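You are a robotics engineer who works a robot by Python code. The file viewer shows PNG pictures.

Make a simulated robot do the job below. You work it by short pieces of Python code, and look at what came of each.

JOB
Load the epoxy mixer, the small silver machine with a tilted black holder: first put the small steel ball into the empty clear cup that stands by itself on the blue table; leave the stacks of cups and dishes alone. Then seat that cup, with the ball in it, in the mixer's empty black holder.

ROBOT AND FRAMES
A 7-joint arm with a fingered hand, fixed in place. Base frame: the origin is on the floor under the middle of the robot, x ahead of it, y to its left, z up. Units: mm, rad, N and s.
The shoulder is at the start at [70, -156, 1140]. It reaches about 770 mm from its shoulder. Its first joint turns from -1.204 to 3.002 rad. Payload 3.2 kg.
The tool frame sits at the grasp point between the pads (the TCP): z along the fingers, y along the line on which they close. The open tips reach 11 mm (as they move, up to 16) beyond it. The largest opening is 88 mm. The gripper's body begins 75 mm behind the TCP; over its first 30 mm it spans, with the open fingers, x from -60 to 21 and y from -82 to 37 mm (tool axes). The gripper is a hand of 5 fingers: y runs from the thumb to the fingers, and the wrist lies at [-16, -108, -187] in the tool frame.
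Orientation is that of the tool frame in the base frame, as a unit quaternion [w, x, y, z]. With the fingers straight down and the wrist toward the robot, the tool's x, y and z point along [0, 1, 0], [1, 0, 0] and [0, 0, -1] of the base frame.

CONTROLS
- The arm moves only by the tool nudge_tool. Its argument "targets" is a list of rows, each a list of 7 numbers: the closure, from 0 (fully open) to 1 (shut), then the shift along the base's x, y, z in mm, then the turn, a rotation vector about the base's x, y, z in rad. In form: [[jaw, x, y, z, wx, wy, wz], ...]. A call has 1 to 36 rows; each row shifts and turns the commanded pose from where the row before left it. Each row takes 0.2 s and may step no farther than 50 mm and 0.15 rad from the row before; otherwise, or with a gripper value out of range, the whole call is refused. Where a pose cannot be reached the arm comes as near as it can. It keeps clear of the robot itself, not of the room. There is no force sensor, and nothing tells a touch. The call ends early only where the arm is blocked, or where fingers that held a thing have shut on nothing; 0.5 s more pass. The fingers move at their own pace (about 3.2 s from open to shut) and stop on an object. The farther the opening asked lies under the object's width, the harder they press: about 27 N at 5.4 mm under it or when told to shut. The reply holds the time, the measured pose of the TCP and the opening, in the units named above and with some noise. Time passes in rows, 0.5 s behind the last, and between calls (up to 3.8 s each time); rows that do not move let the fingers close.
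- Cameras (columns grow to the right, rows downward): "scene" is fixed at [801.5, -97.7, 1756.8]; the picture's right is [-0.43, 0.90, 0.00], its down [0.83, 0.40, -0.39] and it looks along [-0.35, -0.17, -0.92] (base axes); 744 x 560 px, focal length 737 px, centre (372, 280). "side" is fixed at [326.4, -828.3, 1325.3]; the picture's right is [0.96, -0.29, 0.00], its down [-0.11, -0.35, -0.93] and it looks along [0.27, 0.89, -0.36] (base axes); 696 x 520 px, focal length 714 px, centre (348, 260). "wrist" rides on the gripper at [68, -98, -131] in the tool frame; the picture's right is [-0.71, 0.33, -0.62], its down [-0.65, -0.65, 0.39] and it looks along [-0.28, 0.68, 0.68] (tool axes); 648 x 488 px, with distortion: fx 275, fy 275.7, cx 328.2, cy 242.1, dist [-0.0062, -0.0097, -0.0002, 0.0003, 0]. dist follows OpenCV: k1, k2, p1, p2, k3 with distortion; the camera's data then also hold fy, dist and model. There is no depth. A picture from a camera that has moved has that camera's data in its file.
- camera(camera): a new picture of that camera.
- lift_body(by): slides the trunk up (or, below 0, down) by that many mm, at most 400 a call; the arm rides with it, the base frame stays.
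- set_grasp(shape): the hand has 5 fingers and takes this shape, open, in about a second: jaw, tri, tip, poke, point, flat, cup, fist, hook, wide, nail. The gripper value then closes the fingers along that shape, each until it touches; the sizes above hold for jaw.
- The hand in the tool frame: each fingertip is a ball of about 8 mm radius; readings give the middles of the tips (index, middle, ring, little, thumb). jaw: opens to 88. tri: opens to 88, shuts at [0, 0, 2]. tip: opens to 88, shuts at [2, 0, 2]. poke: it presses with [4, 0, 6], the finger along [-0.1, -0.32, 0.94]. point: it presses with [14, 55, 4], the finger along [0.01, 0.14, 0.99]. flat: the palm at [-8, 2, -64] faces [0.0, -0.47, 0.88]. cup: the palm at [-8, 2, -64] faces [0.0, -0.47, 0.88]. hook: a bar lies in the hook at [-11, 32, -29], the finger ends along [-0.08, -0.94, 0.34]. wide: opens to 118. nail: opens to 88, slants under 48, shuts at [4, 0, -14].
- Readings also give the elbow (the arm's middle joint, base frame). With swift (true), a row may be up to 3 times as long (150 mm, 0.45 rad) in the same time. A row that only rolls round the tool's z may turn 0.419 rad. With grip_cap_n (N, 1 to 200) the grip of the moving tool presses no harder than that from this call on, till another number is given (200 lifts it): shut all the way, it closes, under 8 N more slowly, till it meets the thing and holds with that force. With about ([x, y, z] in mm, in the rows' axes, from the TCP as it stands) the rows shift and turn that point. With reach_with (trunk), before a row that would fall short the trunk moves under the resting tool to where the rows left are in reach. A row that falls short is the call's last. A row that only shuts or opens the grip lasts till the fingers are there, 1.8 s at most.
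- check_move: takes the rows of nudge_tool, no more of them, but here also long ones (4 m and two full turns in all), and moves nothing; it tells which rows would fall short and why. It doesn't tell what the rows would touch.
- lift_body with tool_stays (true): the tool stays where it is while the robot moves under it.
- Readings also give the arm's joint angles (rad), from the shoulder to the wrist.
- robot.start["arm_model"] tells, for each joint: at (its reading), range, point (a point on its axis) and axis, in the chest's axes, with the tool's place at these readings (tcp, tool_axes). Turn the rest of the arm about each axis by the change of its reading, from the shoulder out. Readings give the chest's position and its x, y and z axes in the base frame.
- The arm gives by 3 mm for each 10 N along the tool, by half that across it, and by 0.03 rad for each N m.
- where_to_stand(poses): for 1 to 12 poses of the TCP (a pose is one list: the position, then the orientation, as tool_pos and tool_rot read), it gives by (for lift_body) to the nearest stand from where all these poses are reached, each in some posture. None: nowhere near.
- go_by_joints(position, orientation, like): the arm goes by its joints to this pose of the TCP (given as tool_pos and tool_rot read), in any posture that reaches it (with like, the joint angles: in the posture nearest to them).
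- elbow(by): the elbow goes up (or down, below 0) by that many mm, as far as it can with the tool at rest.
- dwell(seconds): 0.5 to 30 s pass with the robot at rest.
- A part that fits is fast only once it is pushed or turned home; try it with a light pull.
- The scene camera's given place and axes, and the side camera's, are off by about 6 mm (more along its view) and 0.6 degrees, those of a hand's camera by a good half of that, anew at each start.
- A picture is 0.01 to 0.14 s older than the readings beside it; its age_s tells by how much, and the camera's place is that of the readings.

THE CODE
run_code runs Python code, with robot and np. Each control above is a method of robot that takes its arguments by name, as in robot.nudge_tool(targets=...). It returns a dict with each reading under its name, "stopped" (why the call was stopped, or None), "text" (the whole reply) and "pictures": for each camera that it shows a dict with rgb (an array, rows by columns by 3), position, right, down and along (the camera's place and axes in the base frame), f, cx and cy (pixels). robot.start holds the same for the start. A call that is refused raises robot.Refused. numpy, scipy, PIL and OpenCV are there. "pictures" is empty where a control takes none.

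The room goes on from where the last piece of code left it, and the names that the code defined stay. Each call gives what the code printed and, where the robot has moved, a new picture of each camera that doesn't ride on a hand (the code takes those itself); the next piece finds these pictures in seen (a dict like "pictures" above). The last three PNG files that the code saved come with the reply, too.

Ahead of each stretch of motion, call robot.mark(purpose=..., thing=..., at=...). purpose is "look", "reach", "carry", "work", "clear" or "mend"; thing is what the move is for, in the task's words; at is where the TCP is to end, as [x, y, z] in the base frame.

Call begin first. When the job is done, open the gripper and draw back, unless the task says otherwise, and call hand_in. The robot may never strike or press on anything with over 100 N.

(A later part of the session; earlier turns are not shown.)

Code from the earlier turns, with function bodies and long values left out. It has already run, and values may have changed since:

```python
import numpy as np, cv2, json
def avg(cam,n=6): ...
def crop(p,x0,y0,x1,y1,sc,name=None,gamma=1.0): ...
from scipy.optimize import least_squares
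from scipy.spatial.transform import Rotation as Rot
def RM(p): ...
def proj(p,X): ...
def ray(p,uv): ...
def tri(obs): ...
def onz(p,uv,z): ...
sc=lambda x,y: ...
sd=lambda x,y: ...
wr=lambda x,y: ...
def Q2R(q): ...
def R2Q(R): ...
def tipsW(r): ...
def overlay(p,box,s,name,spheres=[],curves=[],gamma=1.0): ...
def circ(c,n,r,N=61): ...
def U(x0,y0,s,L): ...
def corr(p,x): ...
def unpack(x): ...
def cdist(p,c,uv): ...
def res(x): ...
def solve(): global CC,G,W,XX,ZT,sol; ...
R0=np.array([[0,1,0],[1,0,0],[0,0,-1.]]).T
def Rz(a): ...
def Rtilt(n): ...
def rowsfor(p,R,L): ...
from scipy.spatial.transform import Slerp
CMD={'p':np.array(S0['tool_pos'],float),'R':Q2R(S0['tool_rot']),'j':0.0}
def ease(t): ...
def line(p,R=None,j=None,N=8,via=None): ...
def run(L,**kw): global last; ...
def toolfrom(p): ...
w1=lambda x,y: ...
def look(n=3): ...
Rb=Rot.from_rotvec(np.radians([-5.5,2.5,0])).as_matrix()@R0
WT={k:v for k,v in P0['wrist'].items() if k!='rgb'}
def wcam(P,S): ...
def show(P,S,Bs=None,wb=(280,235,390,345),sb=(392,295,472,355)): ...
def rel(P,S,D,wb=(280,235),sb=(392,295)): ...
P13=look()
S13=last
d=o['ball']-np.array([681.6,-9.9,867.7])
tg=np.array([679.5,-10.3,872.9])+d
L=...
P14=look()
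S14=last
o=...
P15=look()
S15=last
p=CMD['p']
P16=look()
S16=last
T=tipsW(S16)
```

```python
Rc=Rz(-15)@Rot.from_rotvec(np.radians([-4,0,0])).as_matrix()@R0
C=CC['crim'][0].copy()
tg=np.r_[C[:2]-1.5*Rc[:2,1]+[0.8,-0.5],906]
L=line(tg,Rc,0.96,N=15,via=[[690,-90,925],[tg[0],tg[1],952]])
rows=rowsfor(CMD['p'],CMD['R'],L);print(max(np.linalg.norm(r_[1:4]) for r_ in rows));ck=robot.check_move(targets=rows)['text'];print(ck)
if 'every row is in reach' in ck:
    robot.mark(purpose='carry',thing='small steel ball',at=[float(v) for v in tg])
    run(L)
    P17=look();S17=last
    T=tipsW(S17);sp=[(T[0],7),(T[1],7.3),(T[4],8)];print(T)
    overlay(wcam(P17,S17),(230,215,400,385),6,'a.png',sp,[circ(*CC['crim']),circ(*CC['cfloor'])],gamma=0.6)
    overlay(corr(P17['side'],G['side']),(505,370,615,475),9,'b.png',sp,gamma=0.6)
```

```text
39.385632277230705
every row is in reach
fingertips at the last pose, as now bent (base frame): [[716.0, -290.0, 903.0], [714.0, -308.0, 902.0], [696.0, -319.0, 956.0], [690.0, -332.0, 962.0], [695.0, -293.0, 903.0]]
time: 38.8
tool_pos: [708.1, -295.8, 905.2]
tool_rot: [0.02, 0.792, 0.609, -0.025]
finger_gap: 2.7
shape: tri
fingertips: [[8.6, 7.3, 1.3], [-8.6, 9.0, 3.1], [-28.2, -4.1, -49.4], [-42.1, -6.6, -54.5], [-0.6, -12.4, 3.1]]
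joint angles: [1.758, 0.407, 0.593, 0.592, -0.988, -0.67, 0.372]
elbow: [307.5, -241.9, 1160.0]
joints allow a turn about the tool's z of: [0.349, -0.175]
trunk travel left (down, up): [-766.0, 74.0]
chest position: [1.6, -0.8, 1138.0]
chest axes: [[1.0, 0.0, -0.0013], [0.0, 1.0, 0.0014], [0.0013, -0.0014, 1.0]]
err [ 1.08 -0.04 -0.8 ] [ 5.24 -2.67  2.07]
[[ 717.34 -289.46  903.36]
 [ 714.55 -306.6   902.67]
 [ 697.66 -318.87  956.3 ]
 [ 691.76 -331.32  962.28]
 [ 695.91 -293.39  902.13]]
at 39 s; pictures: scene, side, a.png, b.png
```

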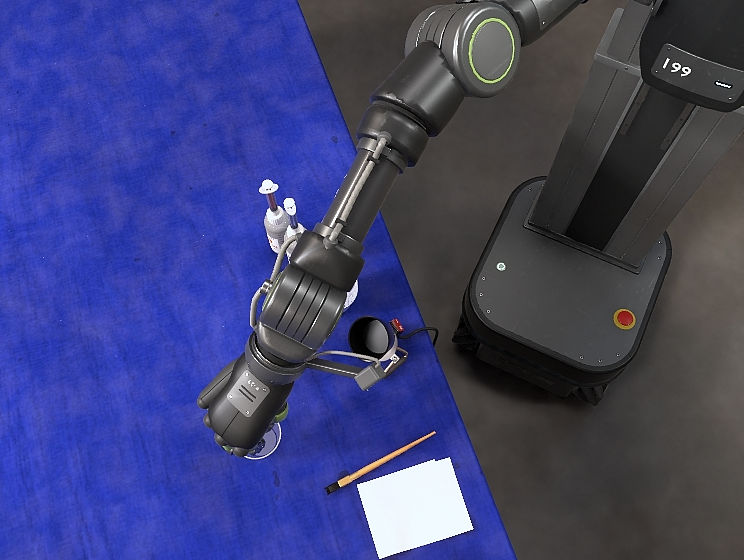

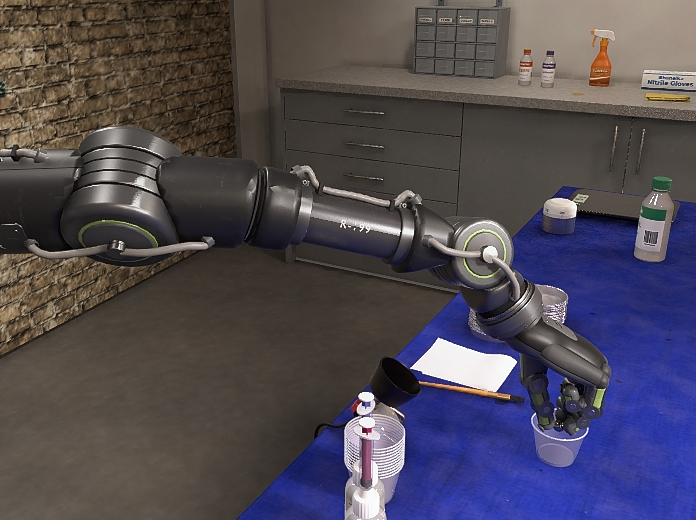

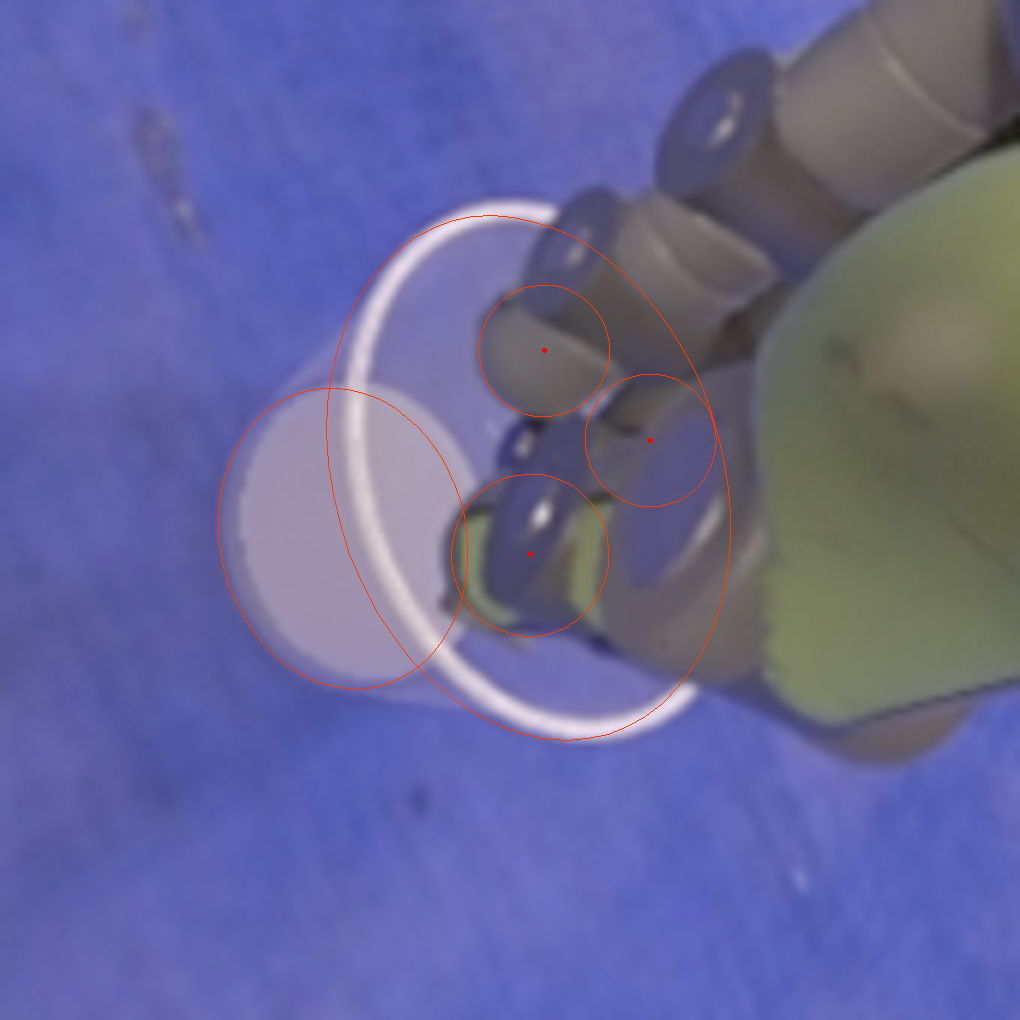

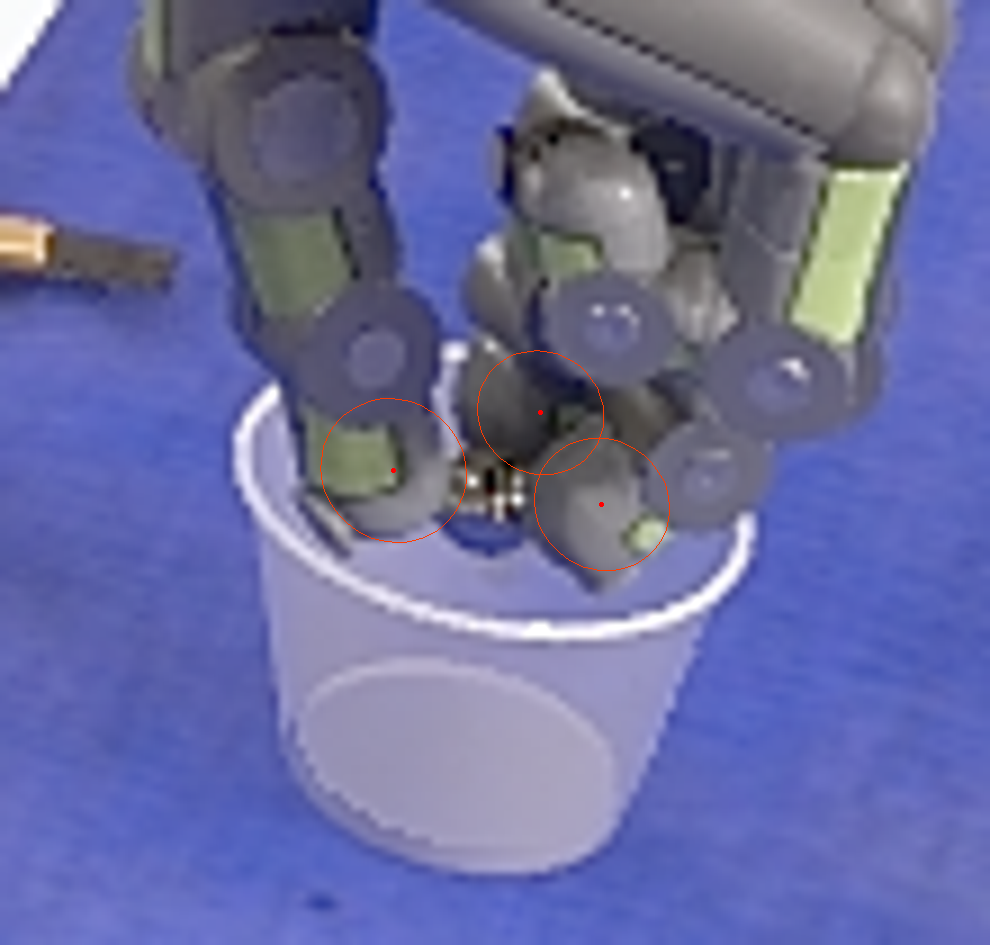

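```python
p=CMD['p']
robot.mark(purpose='clear',thing='small steel ball',at=[float(p[0]),float(p[1]),921])
L=[(0.85,p,Rc),(0.84,p+[0,0,3],Rc),(0.80,p+[0,-0.3,8],Rc),(0.74,p+[0,-0.7,13],Rc),(0.68,p+[0,-1,15.5],Rc),(0.12,p+[0,-1,15.5],Rc)]
run(L)
P18=look();S18=last
T=tipsW(S18);sp=[(T[0],7),(T[1],7.3),(T[4],8)];print(T)
overlay(wcam(P18,S18),(220,205,390,405),6,'a.png',sp,[],gamma=0.6)
overlay(corr(P18['side'],G['side']),(505,370,615,475),9,'b.png',sp,[circ(*CC['crim'])],gamma=0.6)
```

```text
time: 41.9
tool_pos: [706.8, -297.1, 919.6]
tool_rot: [0.02, 0.792, 0.609, -0.025]
finger_gap: 74.1
shape: tri
fingertips: [[9.3, 42.7, 0.9], [-9.3, 47.3, 3.6], [-27.8, -4.0, -48.0], [-42.5, -6.4, -52.7], [-0.1, -47.0, 2.1]]
joint angles: [1.789, 0.408, 0.593, 0.593, -0.979, -0.698, 0.356]
elbow: [302.6, -240.8, 1166.1]
joints allow a turn about the tool's z of: [0.349, -0.175]
trunk travel left (down, up): [-766.0, 74.0]
chest position: [1.6, -0.8, 1138.0]
chest axes: [[1.0, 0.0, -0.0013], [0.0, 1.0, 0.0014], [0.0013, -0.0014, 1.0]]
err [-0.22 -0.34 -1.9 ] [ 5.24 -2.67  2.07]
[[ 750.44 -299.15  918.16]
 [ 750.07 -318.44  916.66]
 [ 696.54 -319.9   969.28]
 [ 690.52 -333.17  974.9 ]
 [ 661.32 -285.26  917.45]]
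at 42 s; pictures: scene, side, a.png, b.png
```

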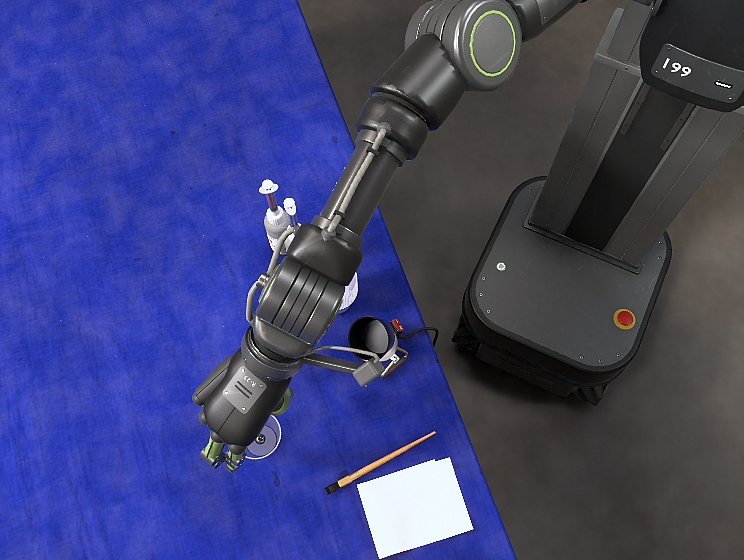

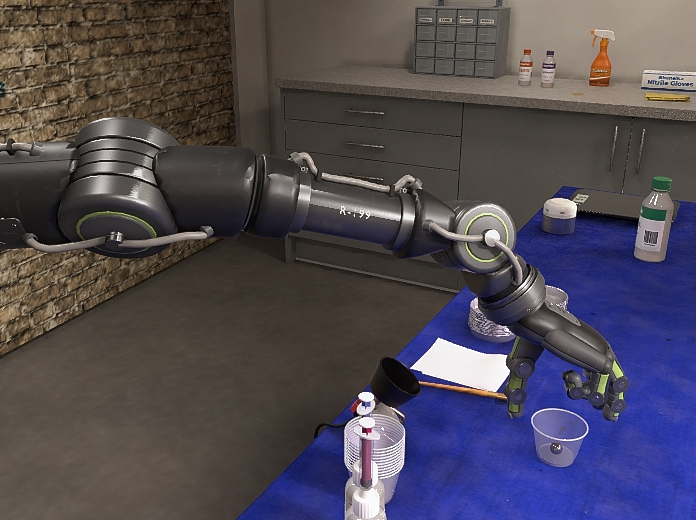

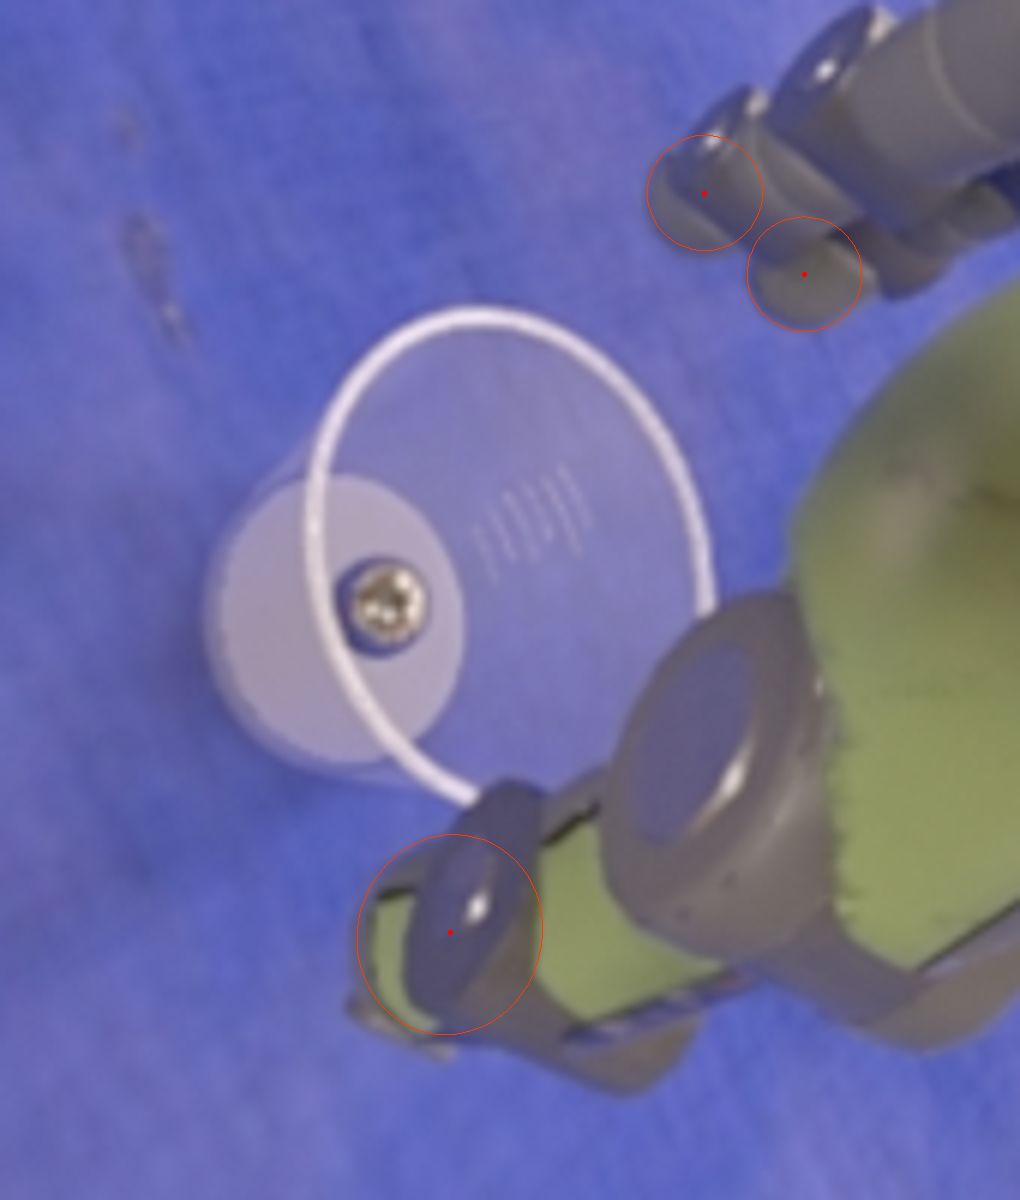

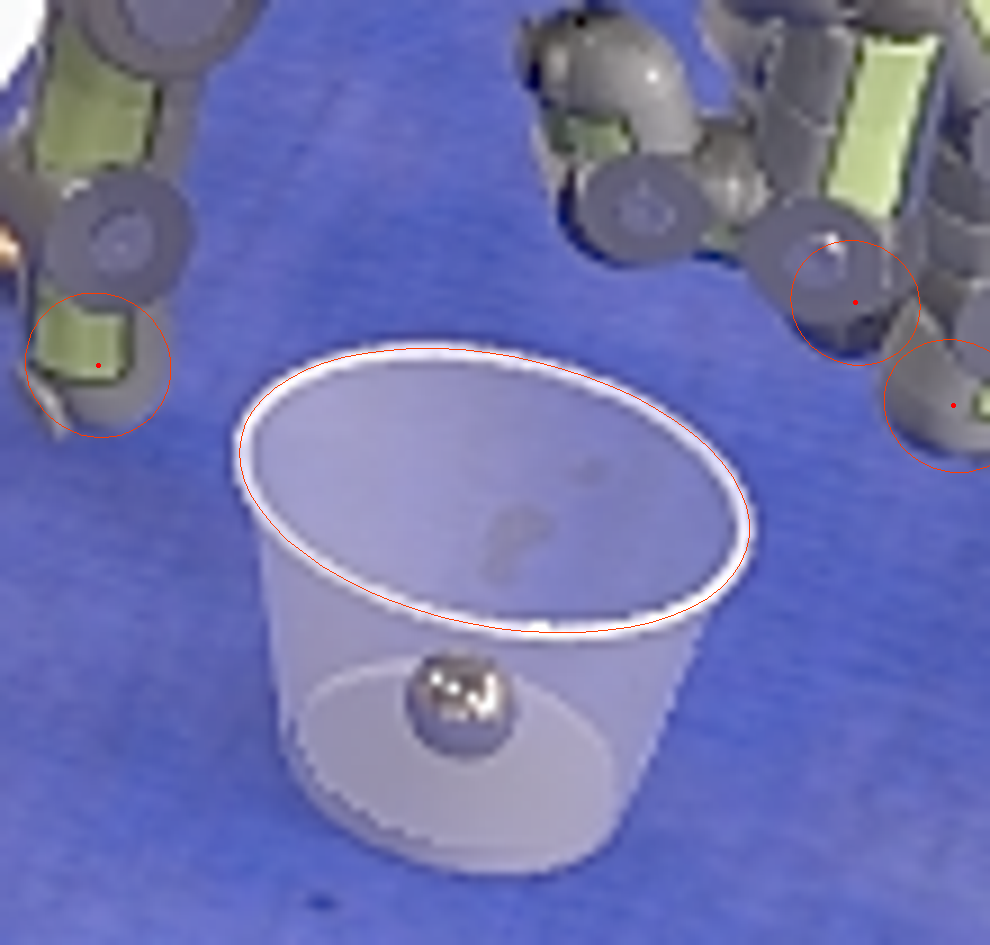

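```python
from scipy.ndimage import map_coordinates
def ridge(p,c,n,r,rad=5,thr=25,N=90):
    L=proj(p,circ(c,n,r,N+1));t=np.gradient(L,axis=0);t/=np.linalg.norm(t,axis=1)[:,None];nn=np.c_[t[:,1],-t[:,0]]
    img=np.asarray(p['rgb'],float)[:,:,:2].mean(2);s=np.arange(-rad-3,rad+3.01,0.1);out=[]
    for a,b in zip(L[:-1],nn[:-1]):
        q=a+s[:,None]*b;v=map_coordinates(img,[q[:,1]-0.5,q[:,0]-0.5],order=1)
        v=np.convolve(v,np.ones(15)/15,'same');sc_=v[38:-38]-np.maximum(v[8:-68],v[68:-8]);i=sc_.argmax()
        if sc_[i]>thr and 0<i<len(sc_)-1: out.append(q[i+38])
    return np.array(out)
w=wcam(P18,S18);Z=np.array([0,0,1.])
uv=ridge(w,*CC['crim'],rad=7);print(len(uv))
fl=U(220,205,6,[(340,473),(218,600),(260,720),(355,763),(465,630),(430,522)])
f=least_squares(lambda x:cdist(w,(x,Z,28.15),uv),CC['crim'][0],loss='soft_l1',f_scale=0.4);print(f.x,np.std(f.fun))
f2=least_squares(lambda x:cdist(w,(np.r_[x[:2],899.3],Z,x[2]),uv),[707,-296,28],loss='soft_l1',f_scale=0.4);print(f2.x,np.std(f2.fun))
print('in tool',Q2R(S18['tool_rot']).T@(f.x-S18['tool_pos']),toolfrom(P18['wrist'])[0])
overlay(w,(220,205,390,405),6,'a.png',[],[circ(f.x,Z,28.15),circ(f.x-37.3*Z,Z,18.3)],gamma=0.6)
```

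```text
68
[ 707.77 -298.58  897.21] 0.14781477582688907
[ 706.68 -297.17   27.75] 0.14781477581850364
in tool [ 0.26  1.29 22.42] [ 707.82 -295.63  920.75]
at 42 s; pictures: a.png
```

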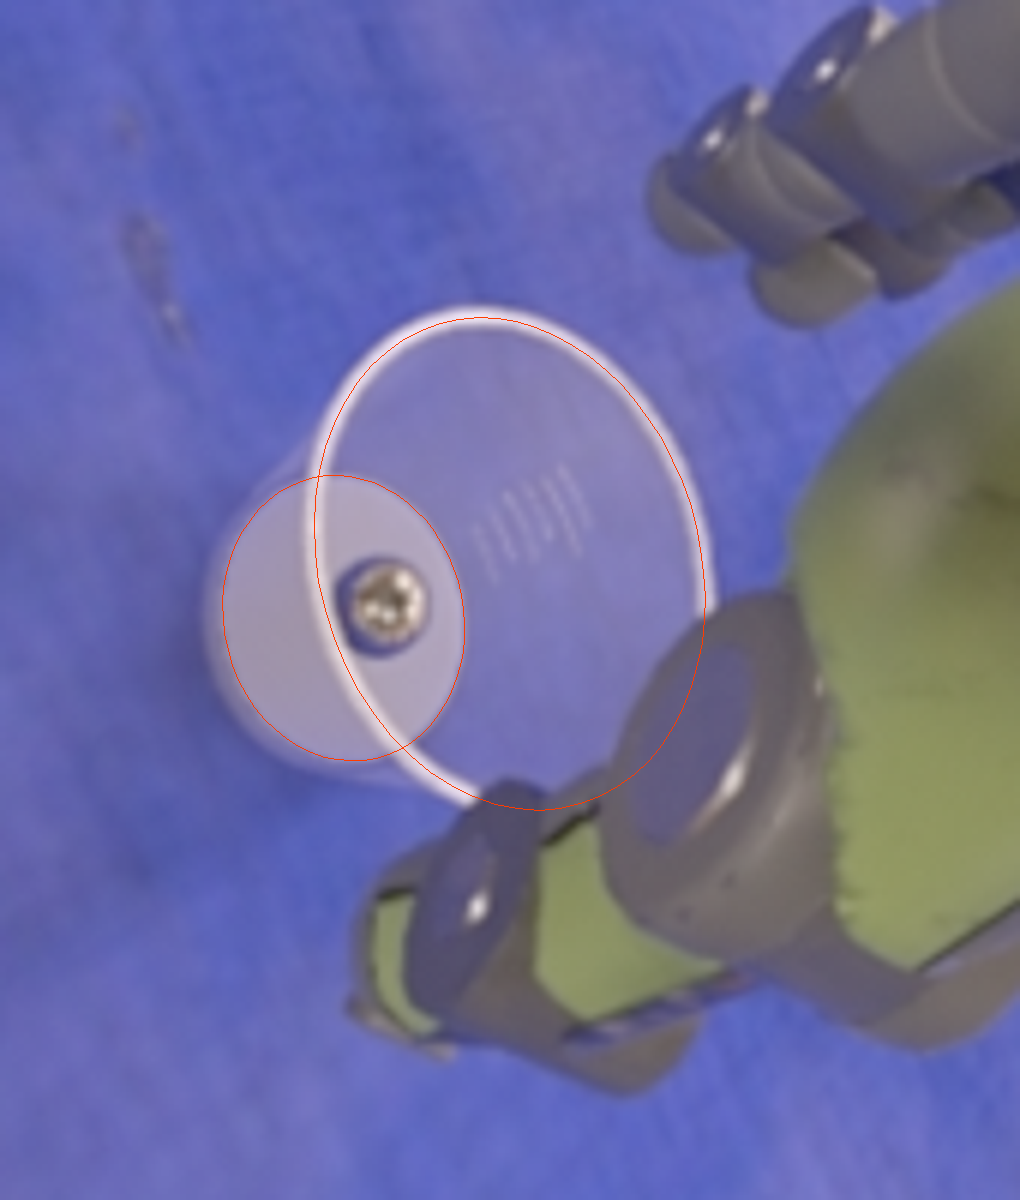

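```python
tg=CMD['p']+[0,-0.8,-24.3]
robot.mark(purpose='reach',thing='clear cup with the ball',at=[float(v) for v in tg])
L=line(tg,Rc,0.22,N=6)+[(0.48,tg,Rc)]*3
run(L,grip_cap_n=3)
P19=look();S19=last
def cupfit(P,S,c0,n0,rad=7):
    w=dict(WT);w['rgb']=P['wrist']['rgb'];x=np.r_[c0,n0[0]/-n0[2],n0[1]/-n0[2]]
    nv=lambda x:np.r_[x[3:5],-1]/np.linalg.norm(np.r_[x[3:5],-1])
    for rd in [rad,3]:
        uv=ridge(w,x[:3],nv(x),28.1,rad=rd)
        f=least_squares(lambda x:cdist(w,(x[:3],nv(x),28.1),uv),x,loss='cauchy',f_scale=0.4);x=f.x
    print('cup in tool',x[:3],nv(x),len(uv),np.median(abs(f.fun)));return x[:3],nv(x),w
c19,n19,w=cupfit(P19,S19,[0,1,-3],Q2R(S19['tool_rot']).T@Z);print('upright would be',Q2R(S19['tool_rot']).T@Z)
F=np.array(S19['fingertips'])
overlay(w,(250,205,420,385),6,'a.png',[(F[0],7),(F[1],7.3),(F[4],8)],[circ(c19,n19,28.1),circ(c19-37.3*n19,n19,18.3)],gamma=0.6)
overlay(corr(P19['side'],G['side']),(505,370,615,475),9,'b.png',[],[circ(*CC['crim'])],gamma=0.6)
```

```text
time: 45.0
tool_pos: [707.3, -298.4, 896.2]
tool_rot: [0.02, 0.793, 0.609, -0.025]
finger_gap: 47.5
shape: tri
fingertips: [[9.4, 31.5, 3.1], [-8.8, 29.2, 3.0], [-28.0, -4.1, -51.5], [-42.5, -5.7, -57.0], [0.2, -33.3, 2.0]]
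joint angles: [1.724, 0.396, 0.595, 0.552, -0.965, -0.663, 0.346]
elbow: [306.0, -236.9, 1151.7]
joints allow a turn about the tool's z of: [0.349, -0.175]
trunk travel left (down, up): [-766.0, 74.0]
chest position: [1.6, -0.7, 1138.0]
chest axes: [[1.0, 0.0, -0.0013], [0.0, 1.0, 0.0014], [0.0013, -0.0014, 1.0]]
err [ 0.28 -0.84 -1.  ] [ 5.28 -2.73  0.85]
cup in tool [-0.42  1.91 -0.94] [-0.    0.02 -1.  ] 48 0.07725313834223356
upright would be [-0.06  0.   -1.  ]
at 45 s; pictures: scene, side, a.png, b.png
```

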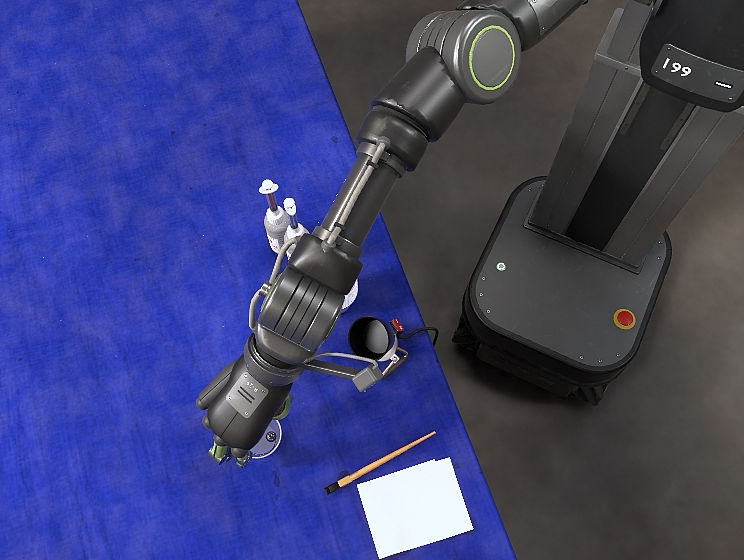

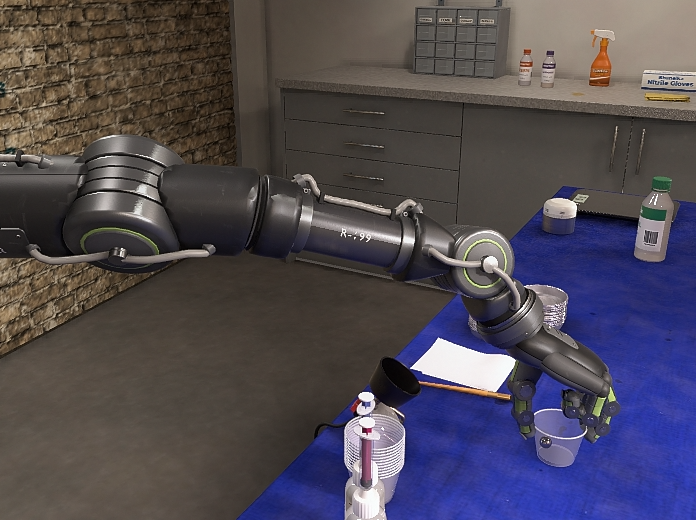

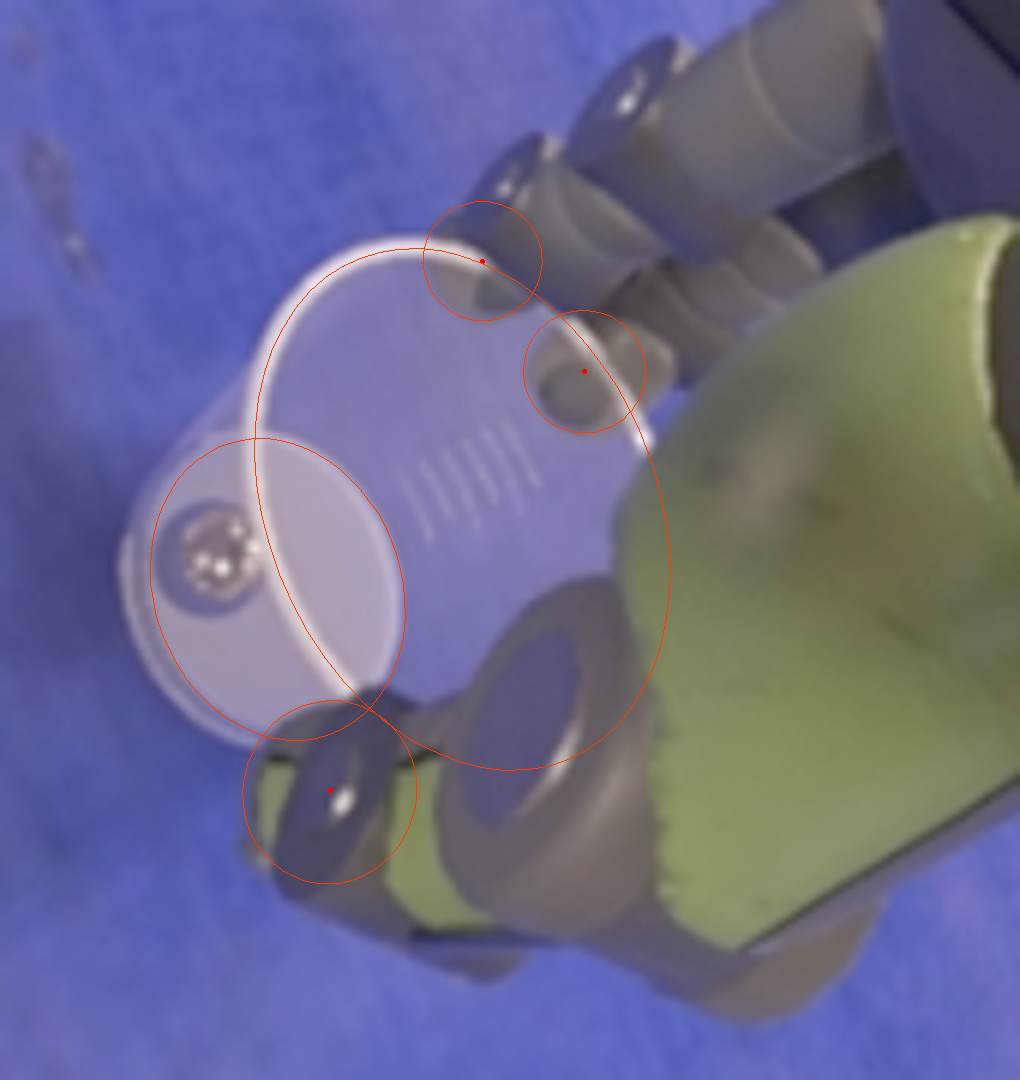

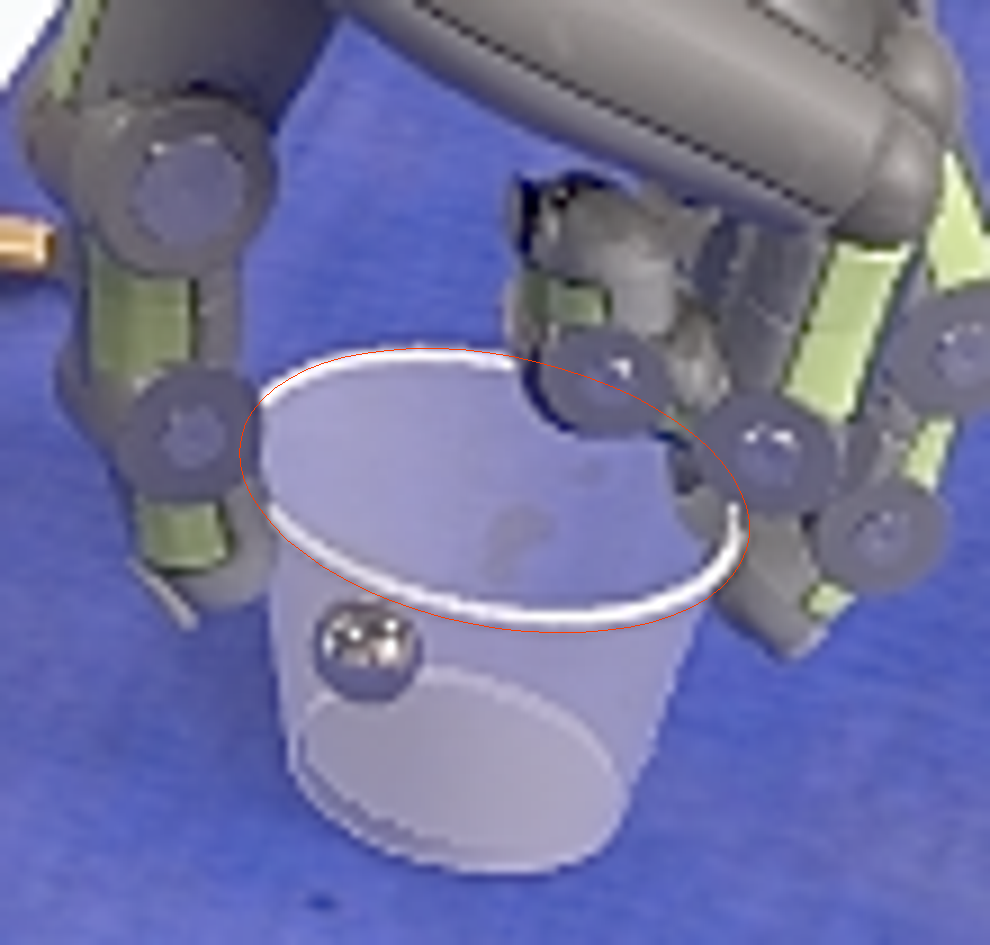

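```python
H=CC['hrim'][0].copy();n=CC['hrim'][1].copy()
robot.mark(purpose='carry',thing='clear cup with the ball',at=[float(v) for v in H+11*n])
p=CMD['p']
run([(0.48,p+np.array(d),Rc) for d in [(0,0,3),(-0.3,0.1,9),(-1,0.4,16),(-2,0.8,21)]])
P20=look();S20=last
c20,n20,w=cupfit(P20,S20,c19,n19)
F=np.array(S20['fingertips'])
overlay(w,(250,205,420,385),6,'a.png',[(F[0],7),(F[1],7.3),(F[4],8)],[circ(c20,n20,28.1),circ(c20-37.3*n20,n20,18.3)],gamma=0.6)
R=Q2R(S20['tool_rot']);cw=S20['tool_pos']+R@c20;nw=R@n20
overlay(corr(P20['side'],G['side']),(505,360,615,475),9,'b.png',[],[circ(cw,nw,28.1),circ(cw-38.7*nw,nw,19.7)],gamma=0.6)
```

```text
time: 46.3
tool_pos: [704.1, -297.3, 917.7]
tool_rot: [0.021, 0.793, 0.608, -0.026]
finger_gap: 47.5
shape: tri
fingertips: [[10.2, 32.0, 2.9], [-10.1, 28.9, 2.7], [-28.4, -2.5, -51.8], [-42.5, -5.7, -57.0], [-0.2, -32.0, 2.1]]
joint angles: [1.805, 0.417, 0.567, 0.63, -0.977, -0.677, 0.375]
elbow: [299.7, -240.8, 1170.0]
joints allow a turn about the tool's z of: [0.524, -0.349]
trunk travel left (down, up): [-766.0, 74.0]
chest position: [1.5, -0.7, 1138.0]
chest axes: [[1.0, 0.0, -0.0013], [0.0, 1.0, 0.0013], [0.0013, -0.0013, 1.0]]
err [-0.92 -0.54 -0.5 ] [ 2.43 -2.4  -0.72]
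cup in tool [ 0.08  2.53 -1.54] [-0.02  0.03 -1.  ] 51 0.1111618863970567
at 46 s; pictures: scene, side, a.png, b.png
```

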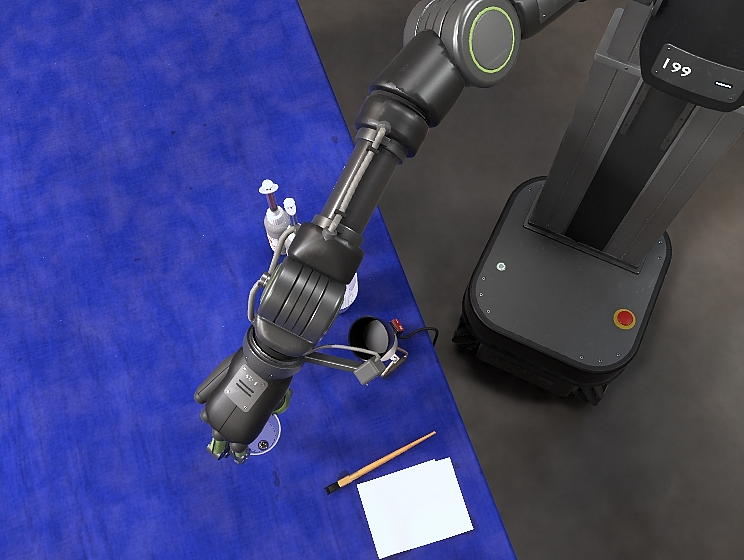

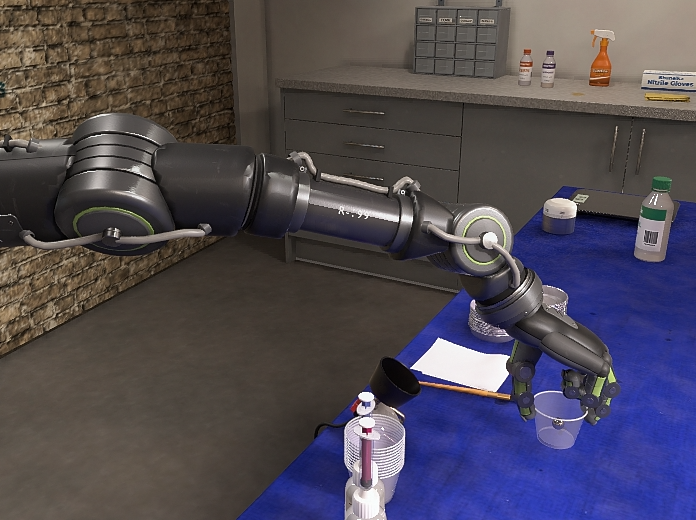

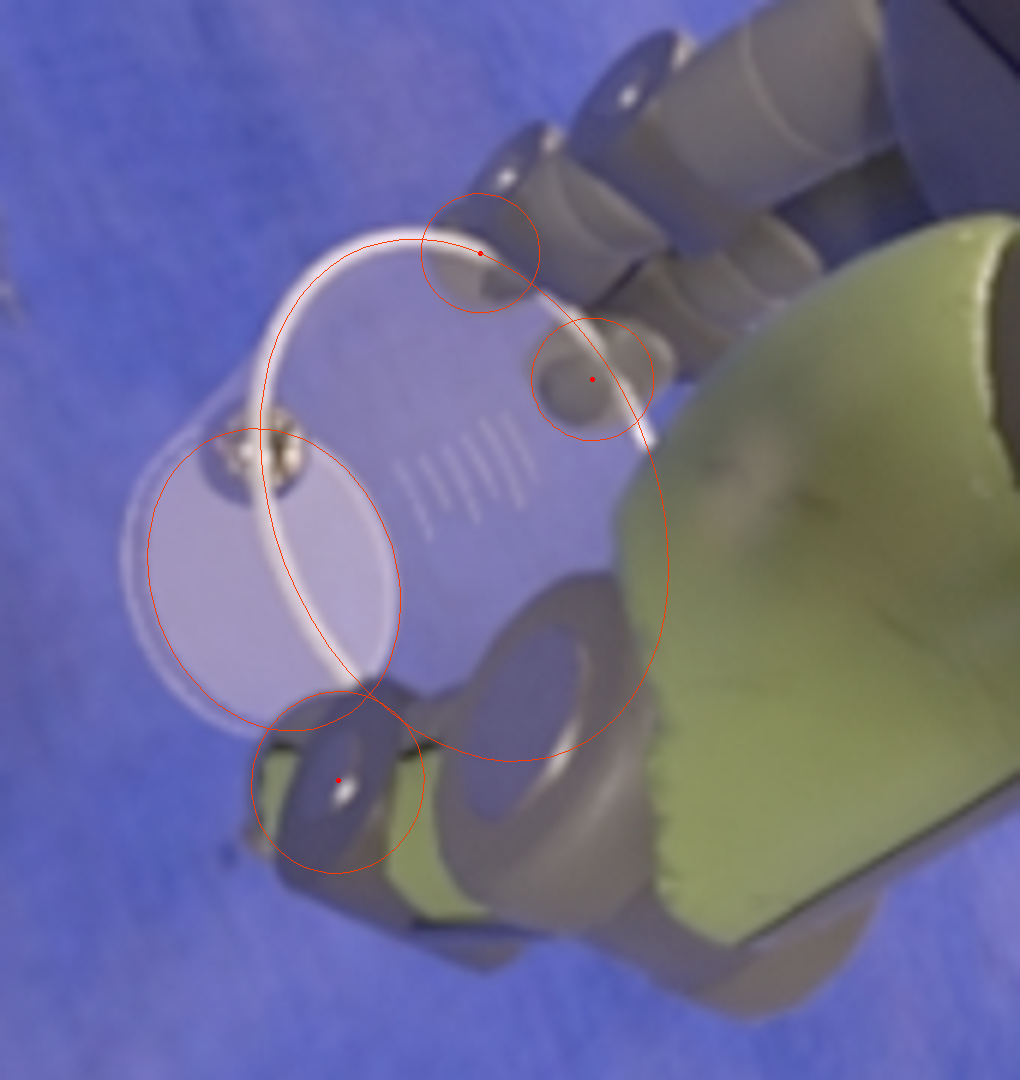

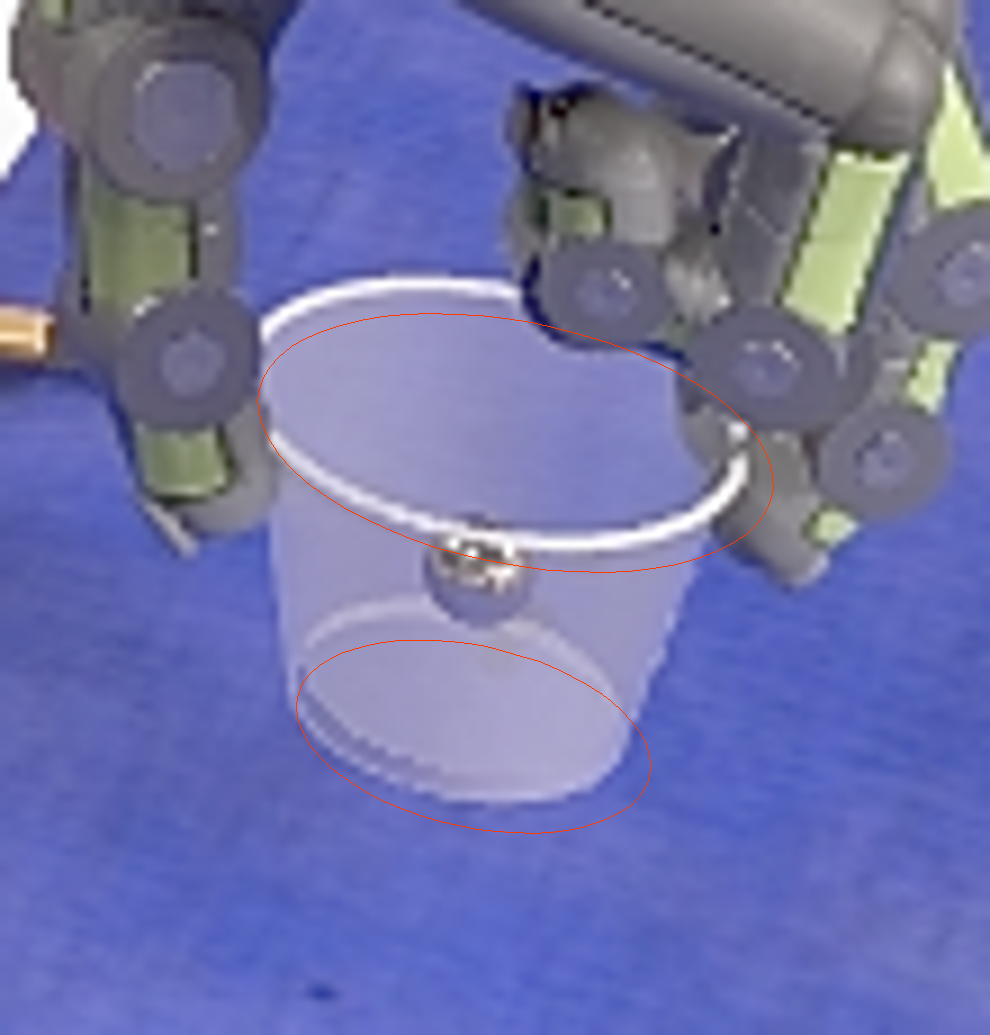

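```python
ct=np.array([1.0,1.0,-3.6]);nt=np.array([-0.01,0.025,-1]);nt/=np.linalg.norm(nt)
def align(R,a,b):
    ax=np.cross(a,b);return Rot.from_rotvec(ax/np.linalg.norm(ax)*np.arctan2(np.linalg.norm(ax),a@b)).as_matrix()@R
Rh=align(Rc,Rc@nt,n)
tg=H+n*(38.7+10)-Rh@ct
L=line(tg,Rh,0.48,N=16,via=[[690,-291,975],tg+45*n])
sl=Slerp([0,1],Rot.from_matrix([Rc,Rh]))
L=[(j,q,sl(ease(min(1,(i+1)/14))).as_matrix()) for i,(j,q,Q) in enumerate(L)]
hr=circ(H,n,27)
print([round(float(np.linalg.norm(circ(q+Q@(ct-38.7*nt),Q@nt,20)[:,None]-hr[None],axis=2).min())) for j,q,Q in L])
rows=rowsfor(CMD['p'],CMD['R'],L);print(max(np.linalg.norm(r_[1:4]) for r_ in rows),max(np.linalg.norm(r_[4:]) for r_ in rows))
ck=robot.check_move(targets=rowsfor(CMD['p'],CMD['R'],L+[(0.48,tg-38*n,Rh)]))['text'];print(ck)
if 'every row is in reach' in ck:
    run(L)
    P21=look();P21['scene']=avg('scene',3);S21=last
    crop(P21['wrist'],200,195,420,395,5,'a.png',0.55)
    crop(P21['side'],355,300,475,420,9,'b.png',0.55)
    crop(P21['scene'],310,290,430,400,9,'c.png',0.55)
```

```text
[127, 124, 117, 107, 95, 82, 68, 56, 49, 44, 37, 29, 22, 16, 13, 12]
18.745805951570112 0.06866150814609753
every row is in reach
fingertips at the last pose, as now bent (base frame): [[588.0, -224.0, 926.0], [579.0, -242.0, 926.0], [577.0, -265.0, 988.0], [573.0, -279.0, 993.0], [534.0, -220.0, 962.0]]
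time: 49.7
tool_pos: [581.8, -235.4, 976.6]
tool_rot: [-0.258, 0.763, 0.574, -0.148]
finger_gap: 45.9
shape: tri
fingertips: [[10.2, 32.0, 2.9], [-9.0, 28.7, 4.4], [-28.2, -5.2, -48.7], [-41.5, -7.4, -55.2], [0.5, -33.4, 3.3]]
joint angles: [2.007, 0.506, 0.675, 0.78, -0.775, -1.358, 0.335]
elbow: [286.6, -256.8, 1215.7]
joints allow a turn about the tool's z of: [0.698, -0.524]
trunk travel left (down, up): [-766.0, 74.0]
chest position: [2.4, -1.6, 1140.0]
chest axes: [[1.0, 0.0, -0.0011], [0.0, 1.0, 0.0015], [0.0011, -0.0015, 1.0]]
err [-0.09  0.02 -0.86] [ 3.62 -1.83 -1.21]
at 50 s; pictures: scene, side, a.png, b.png, c.png
```

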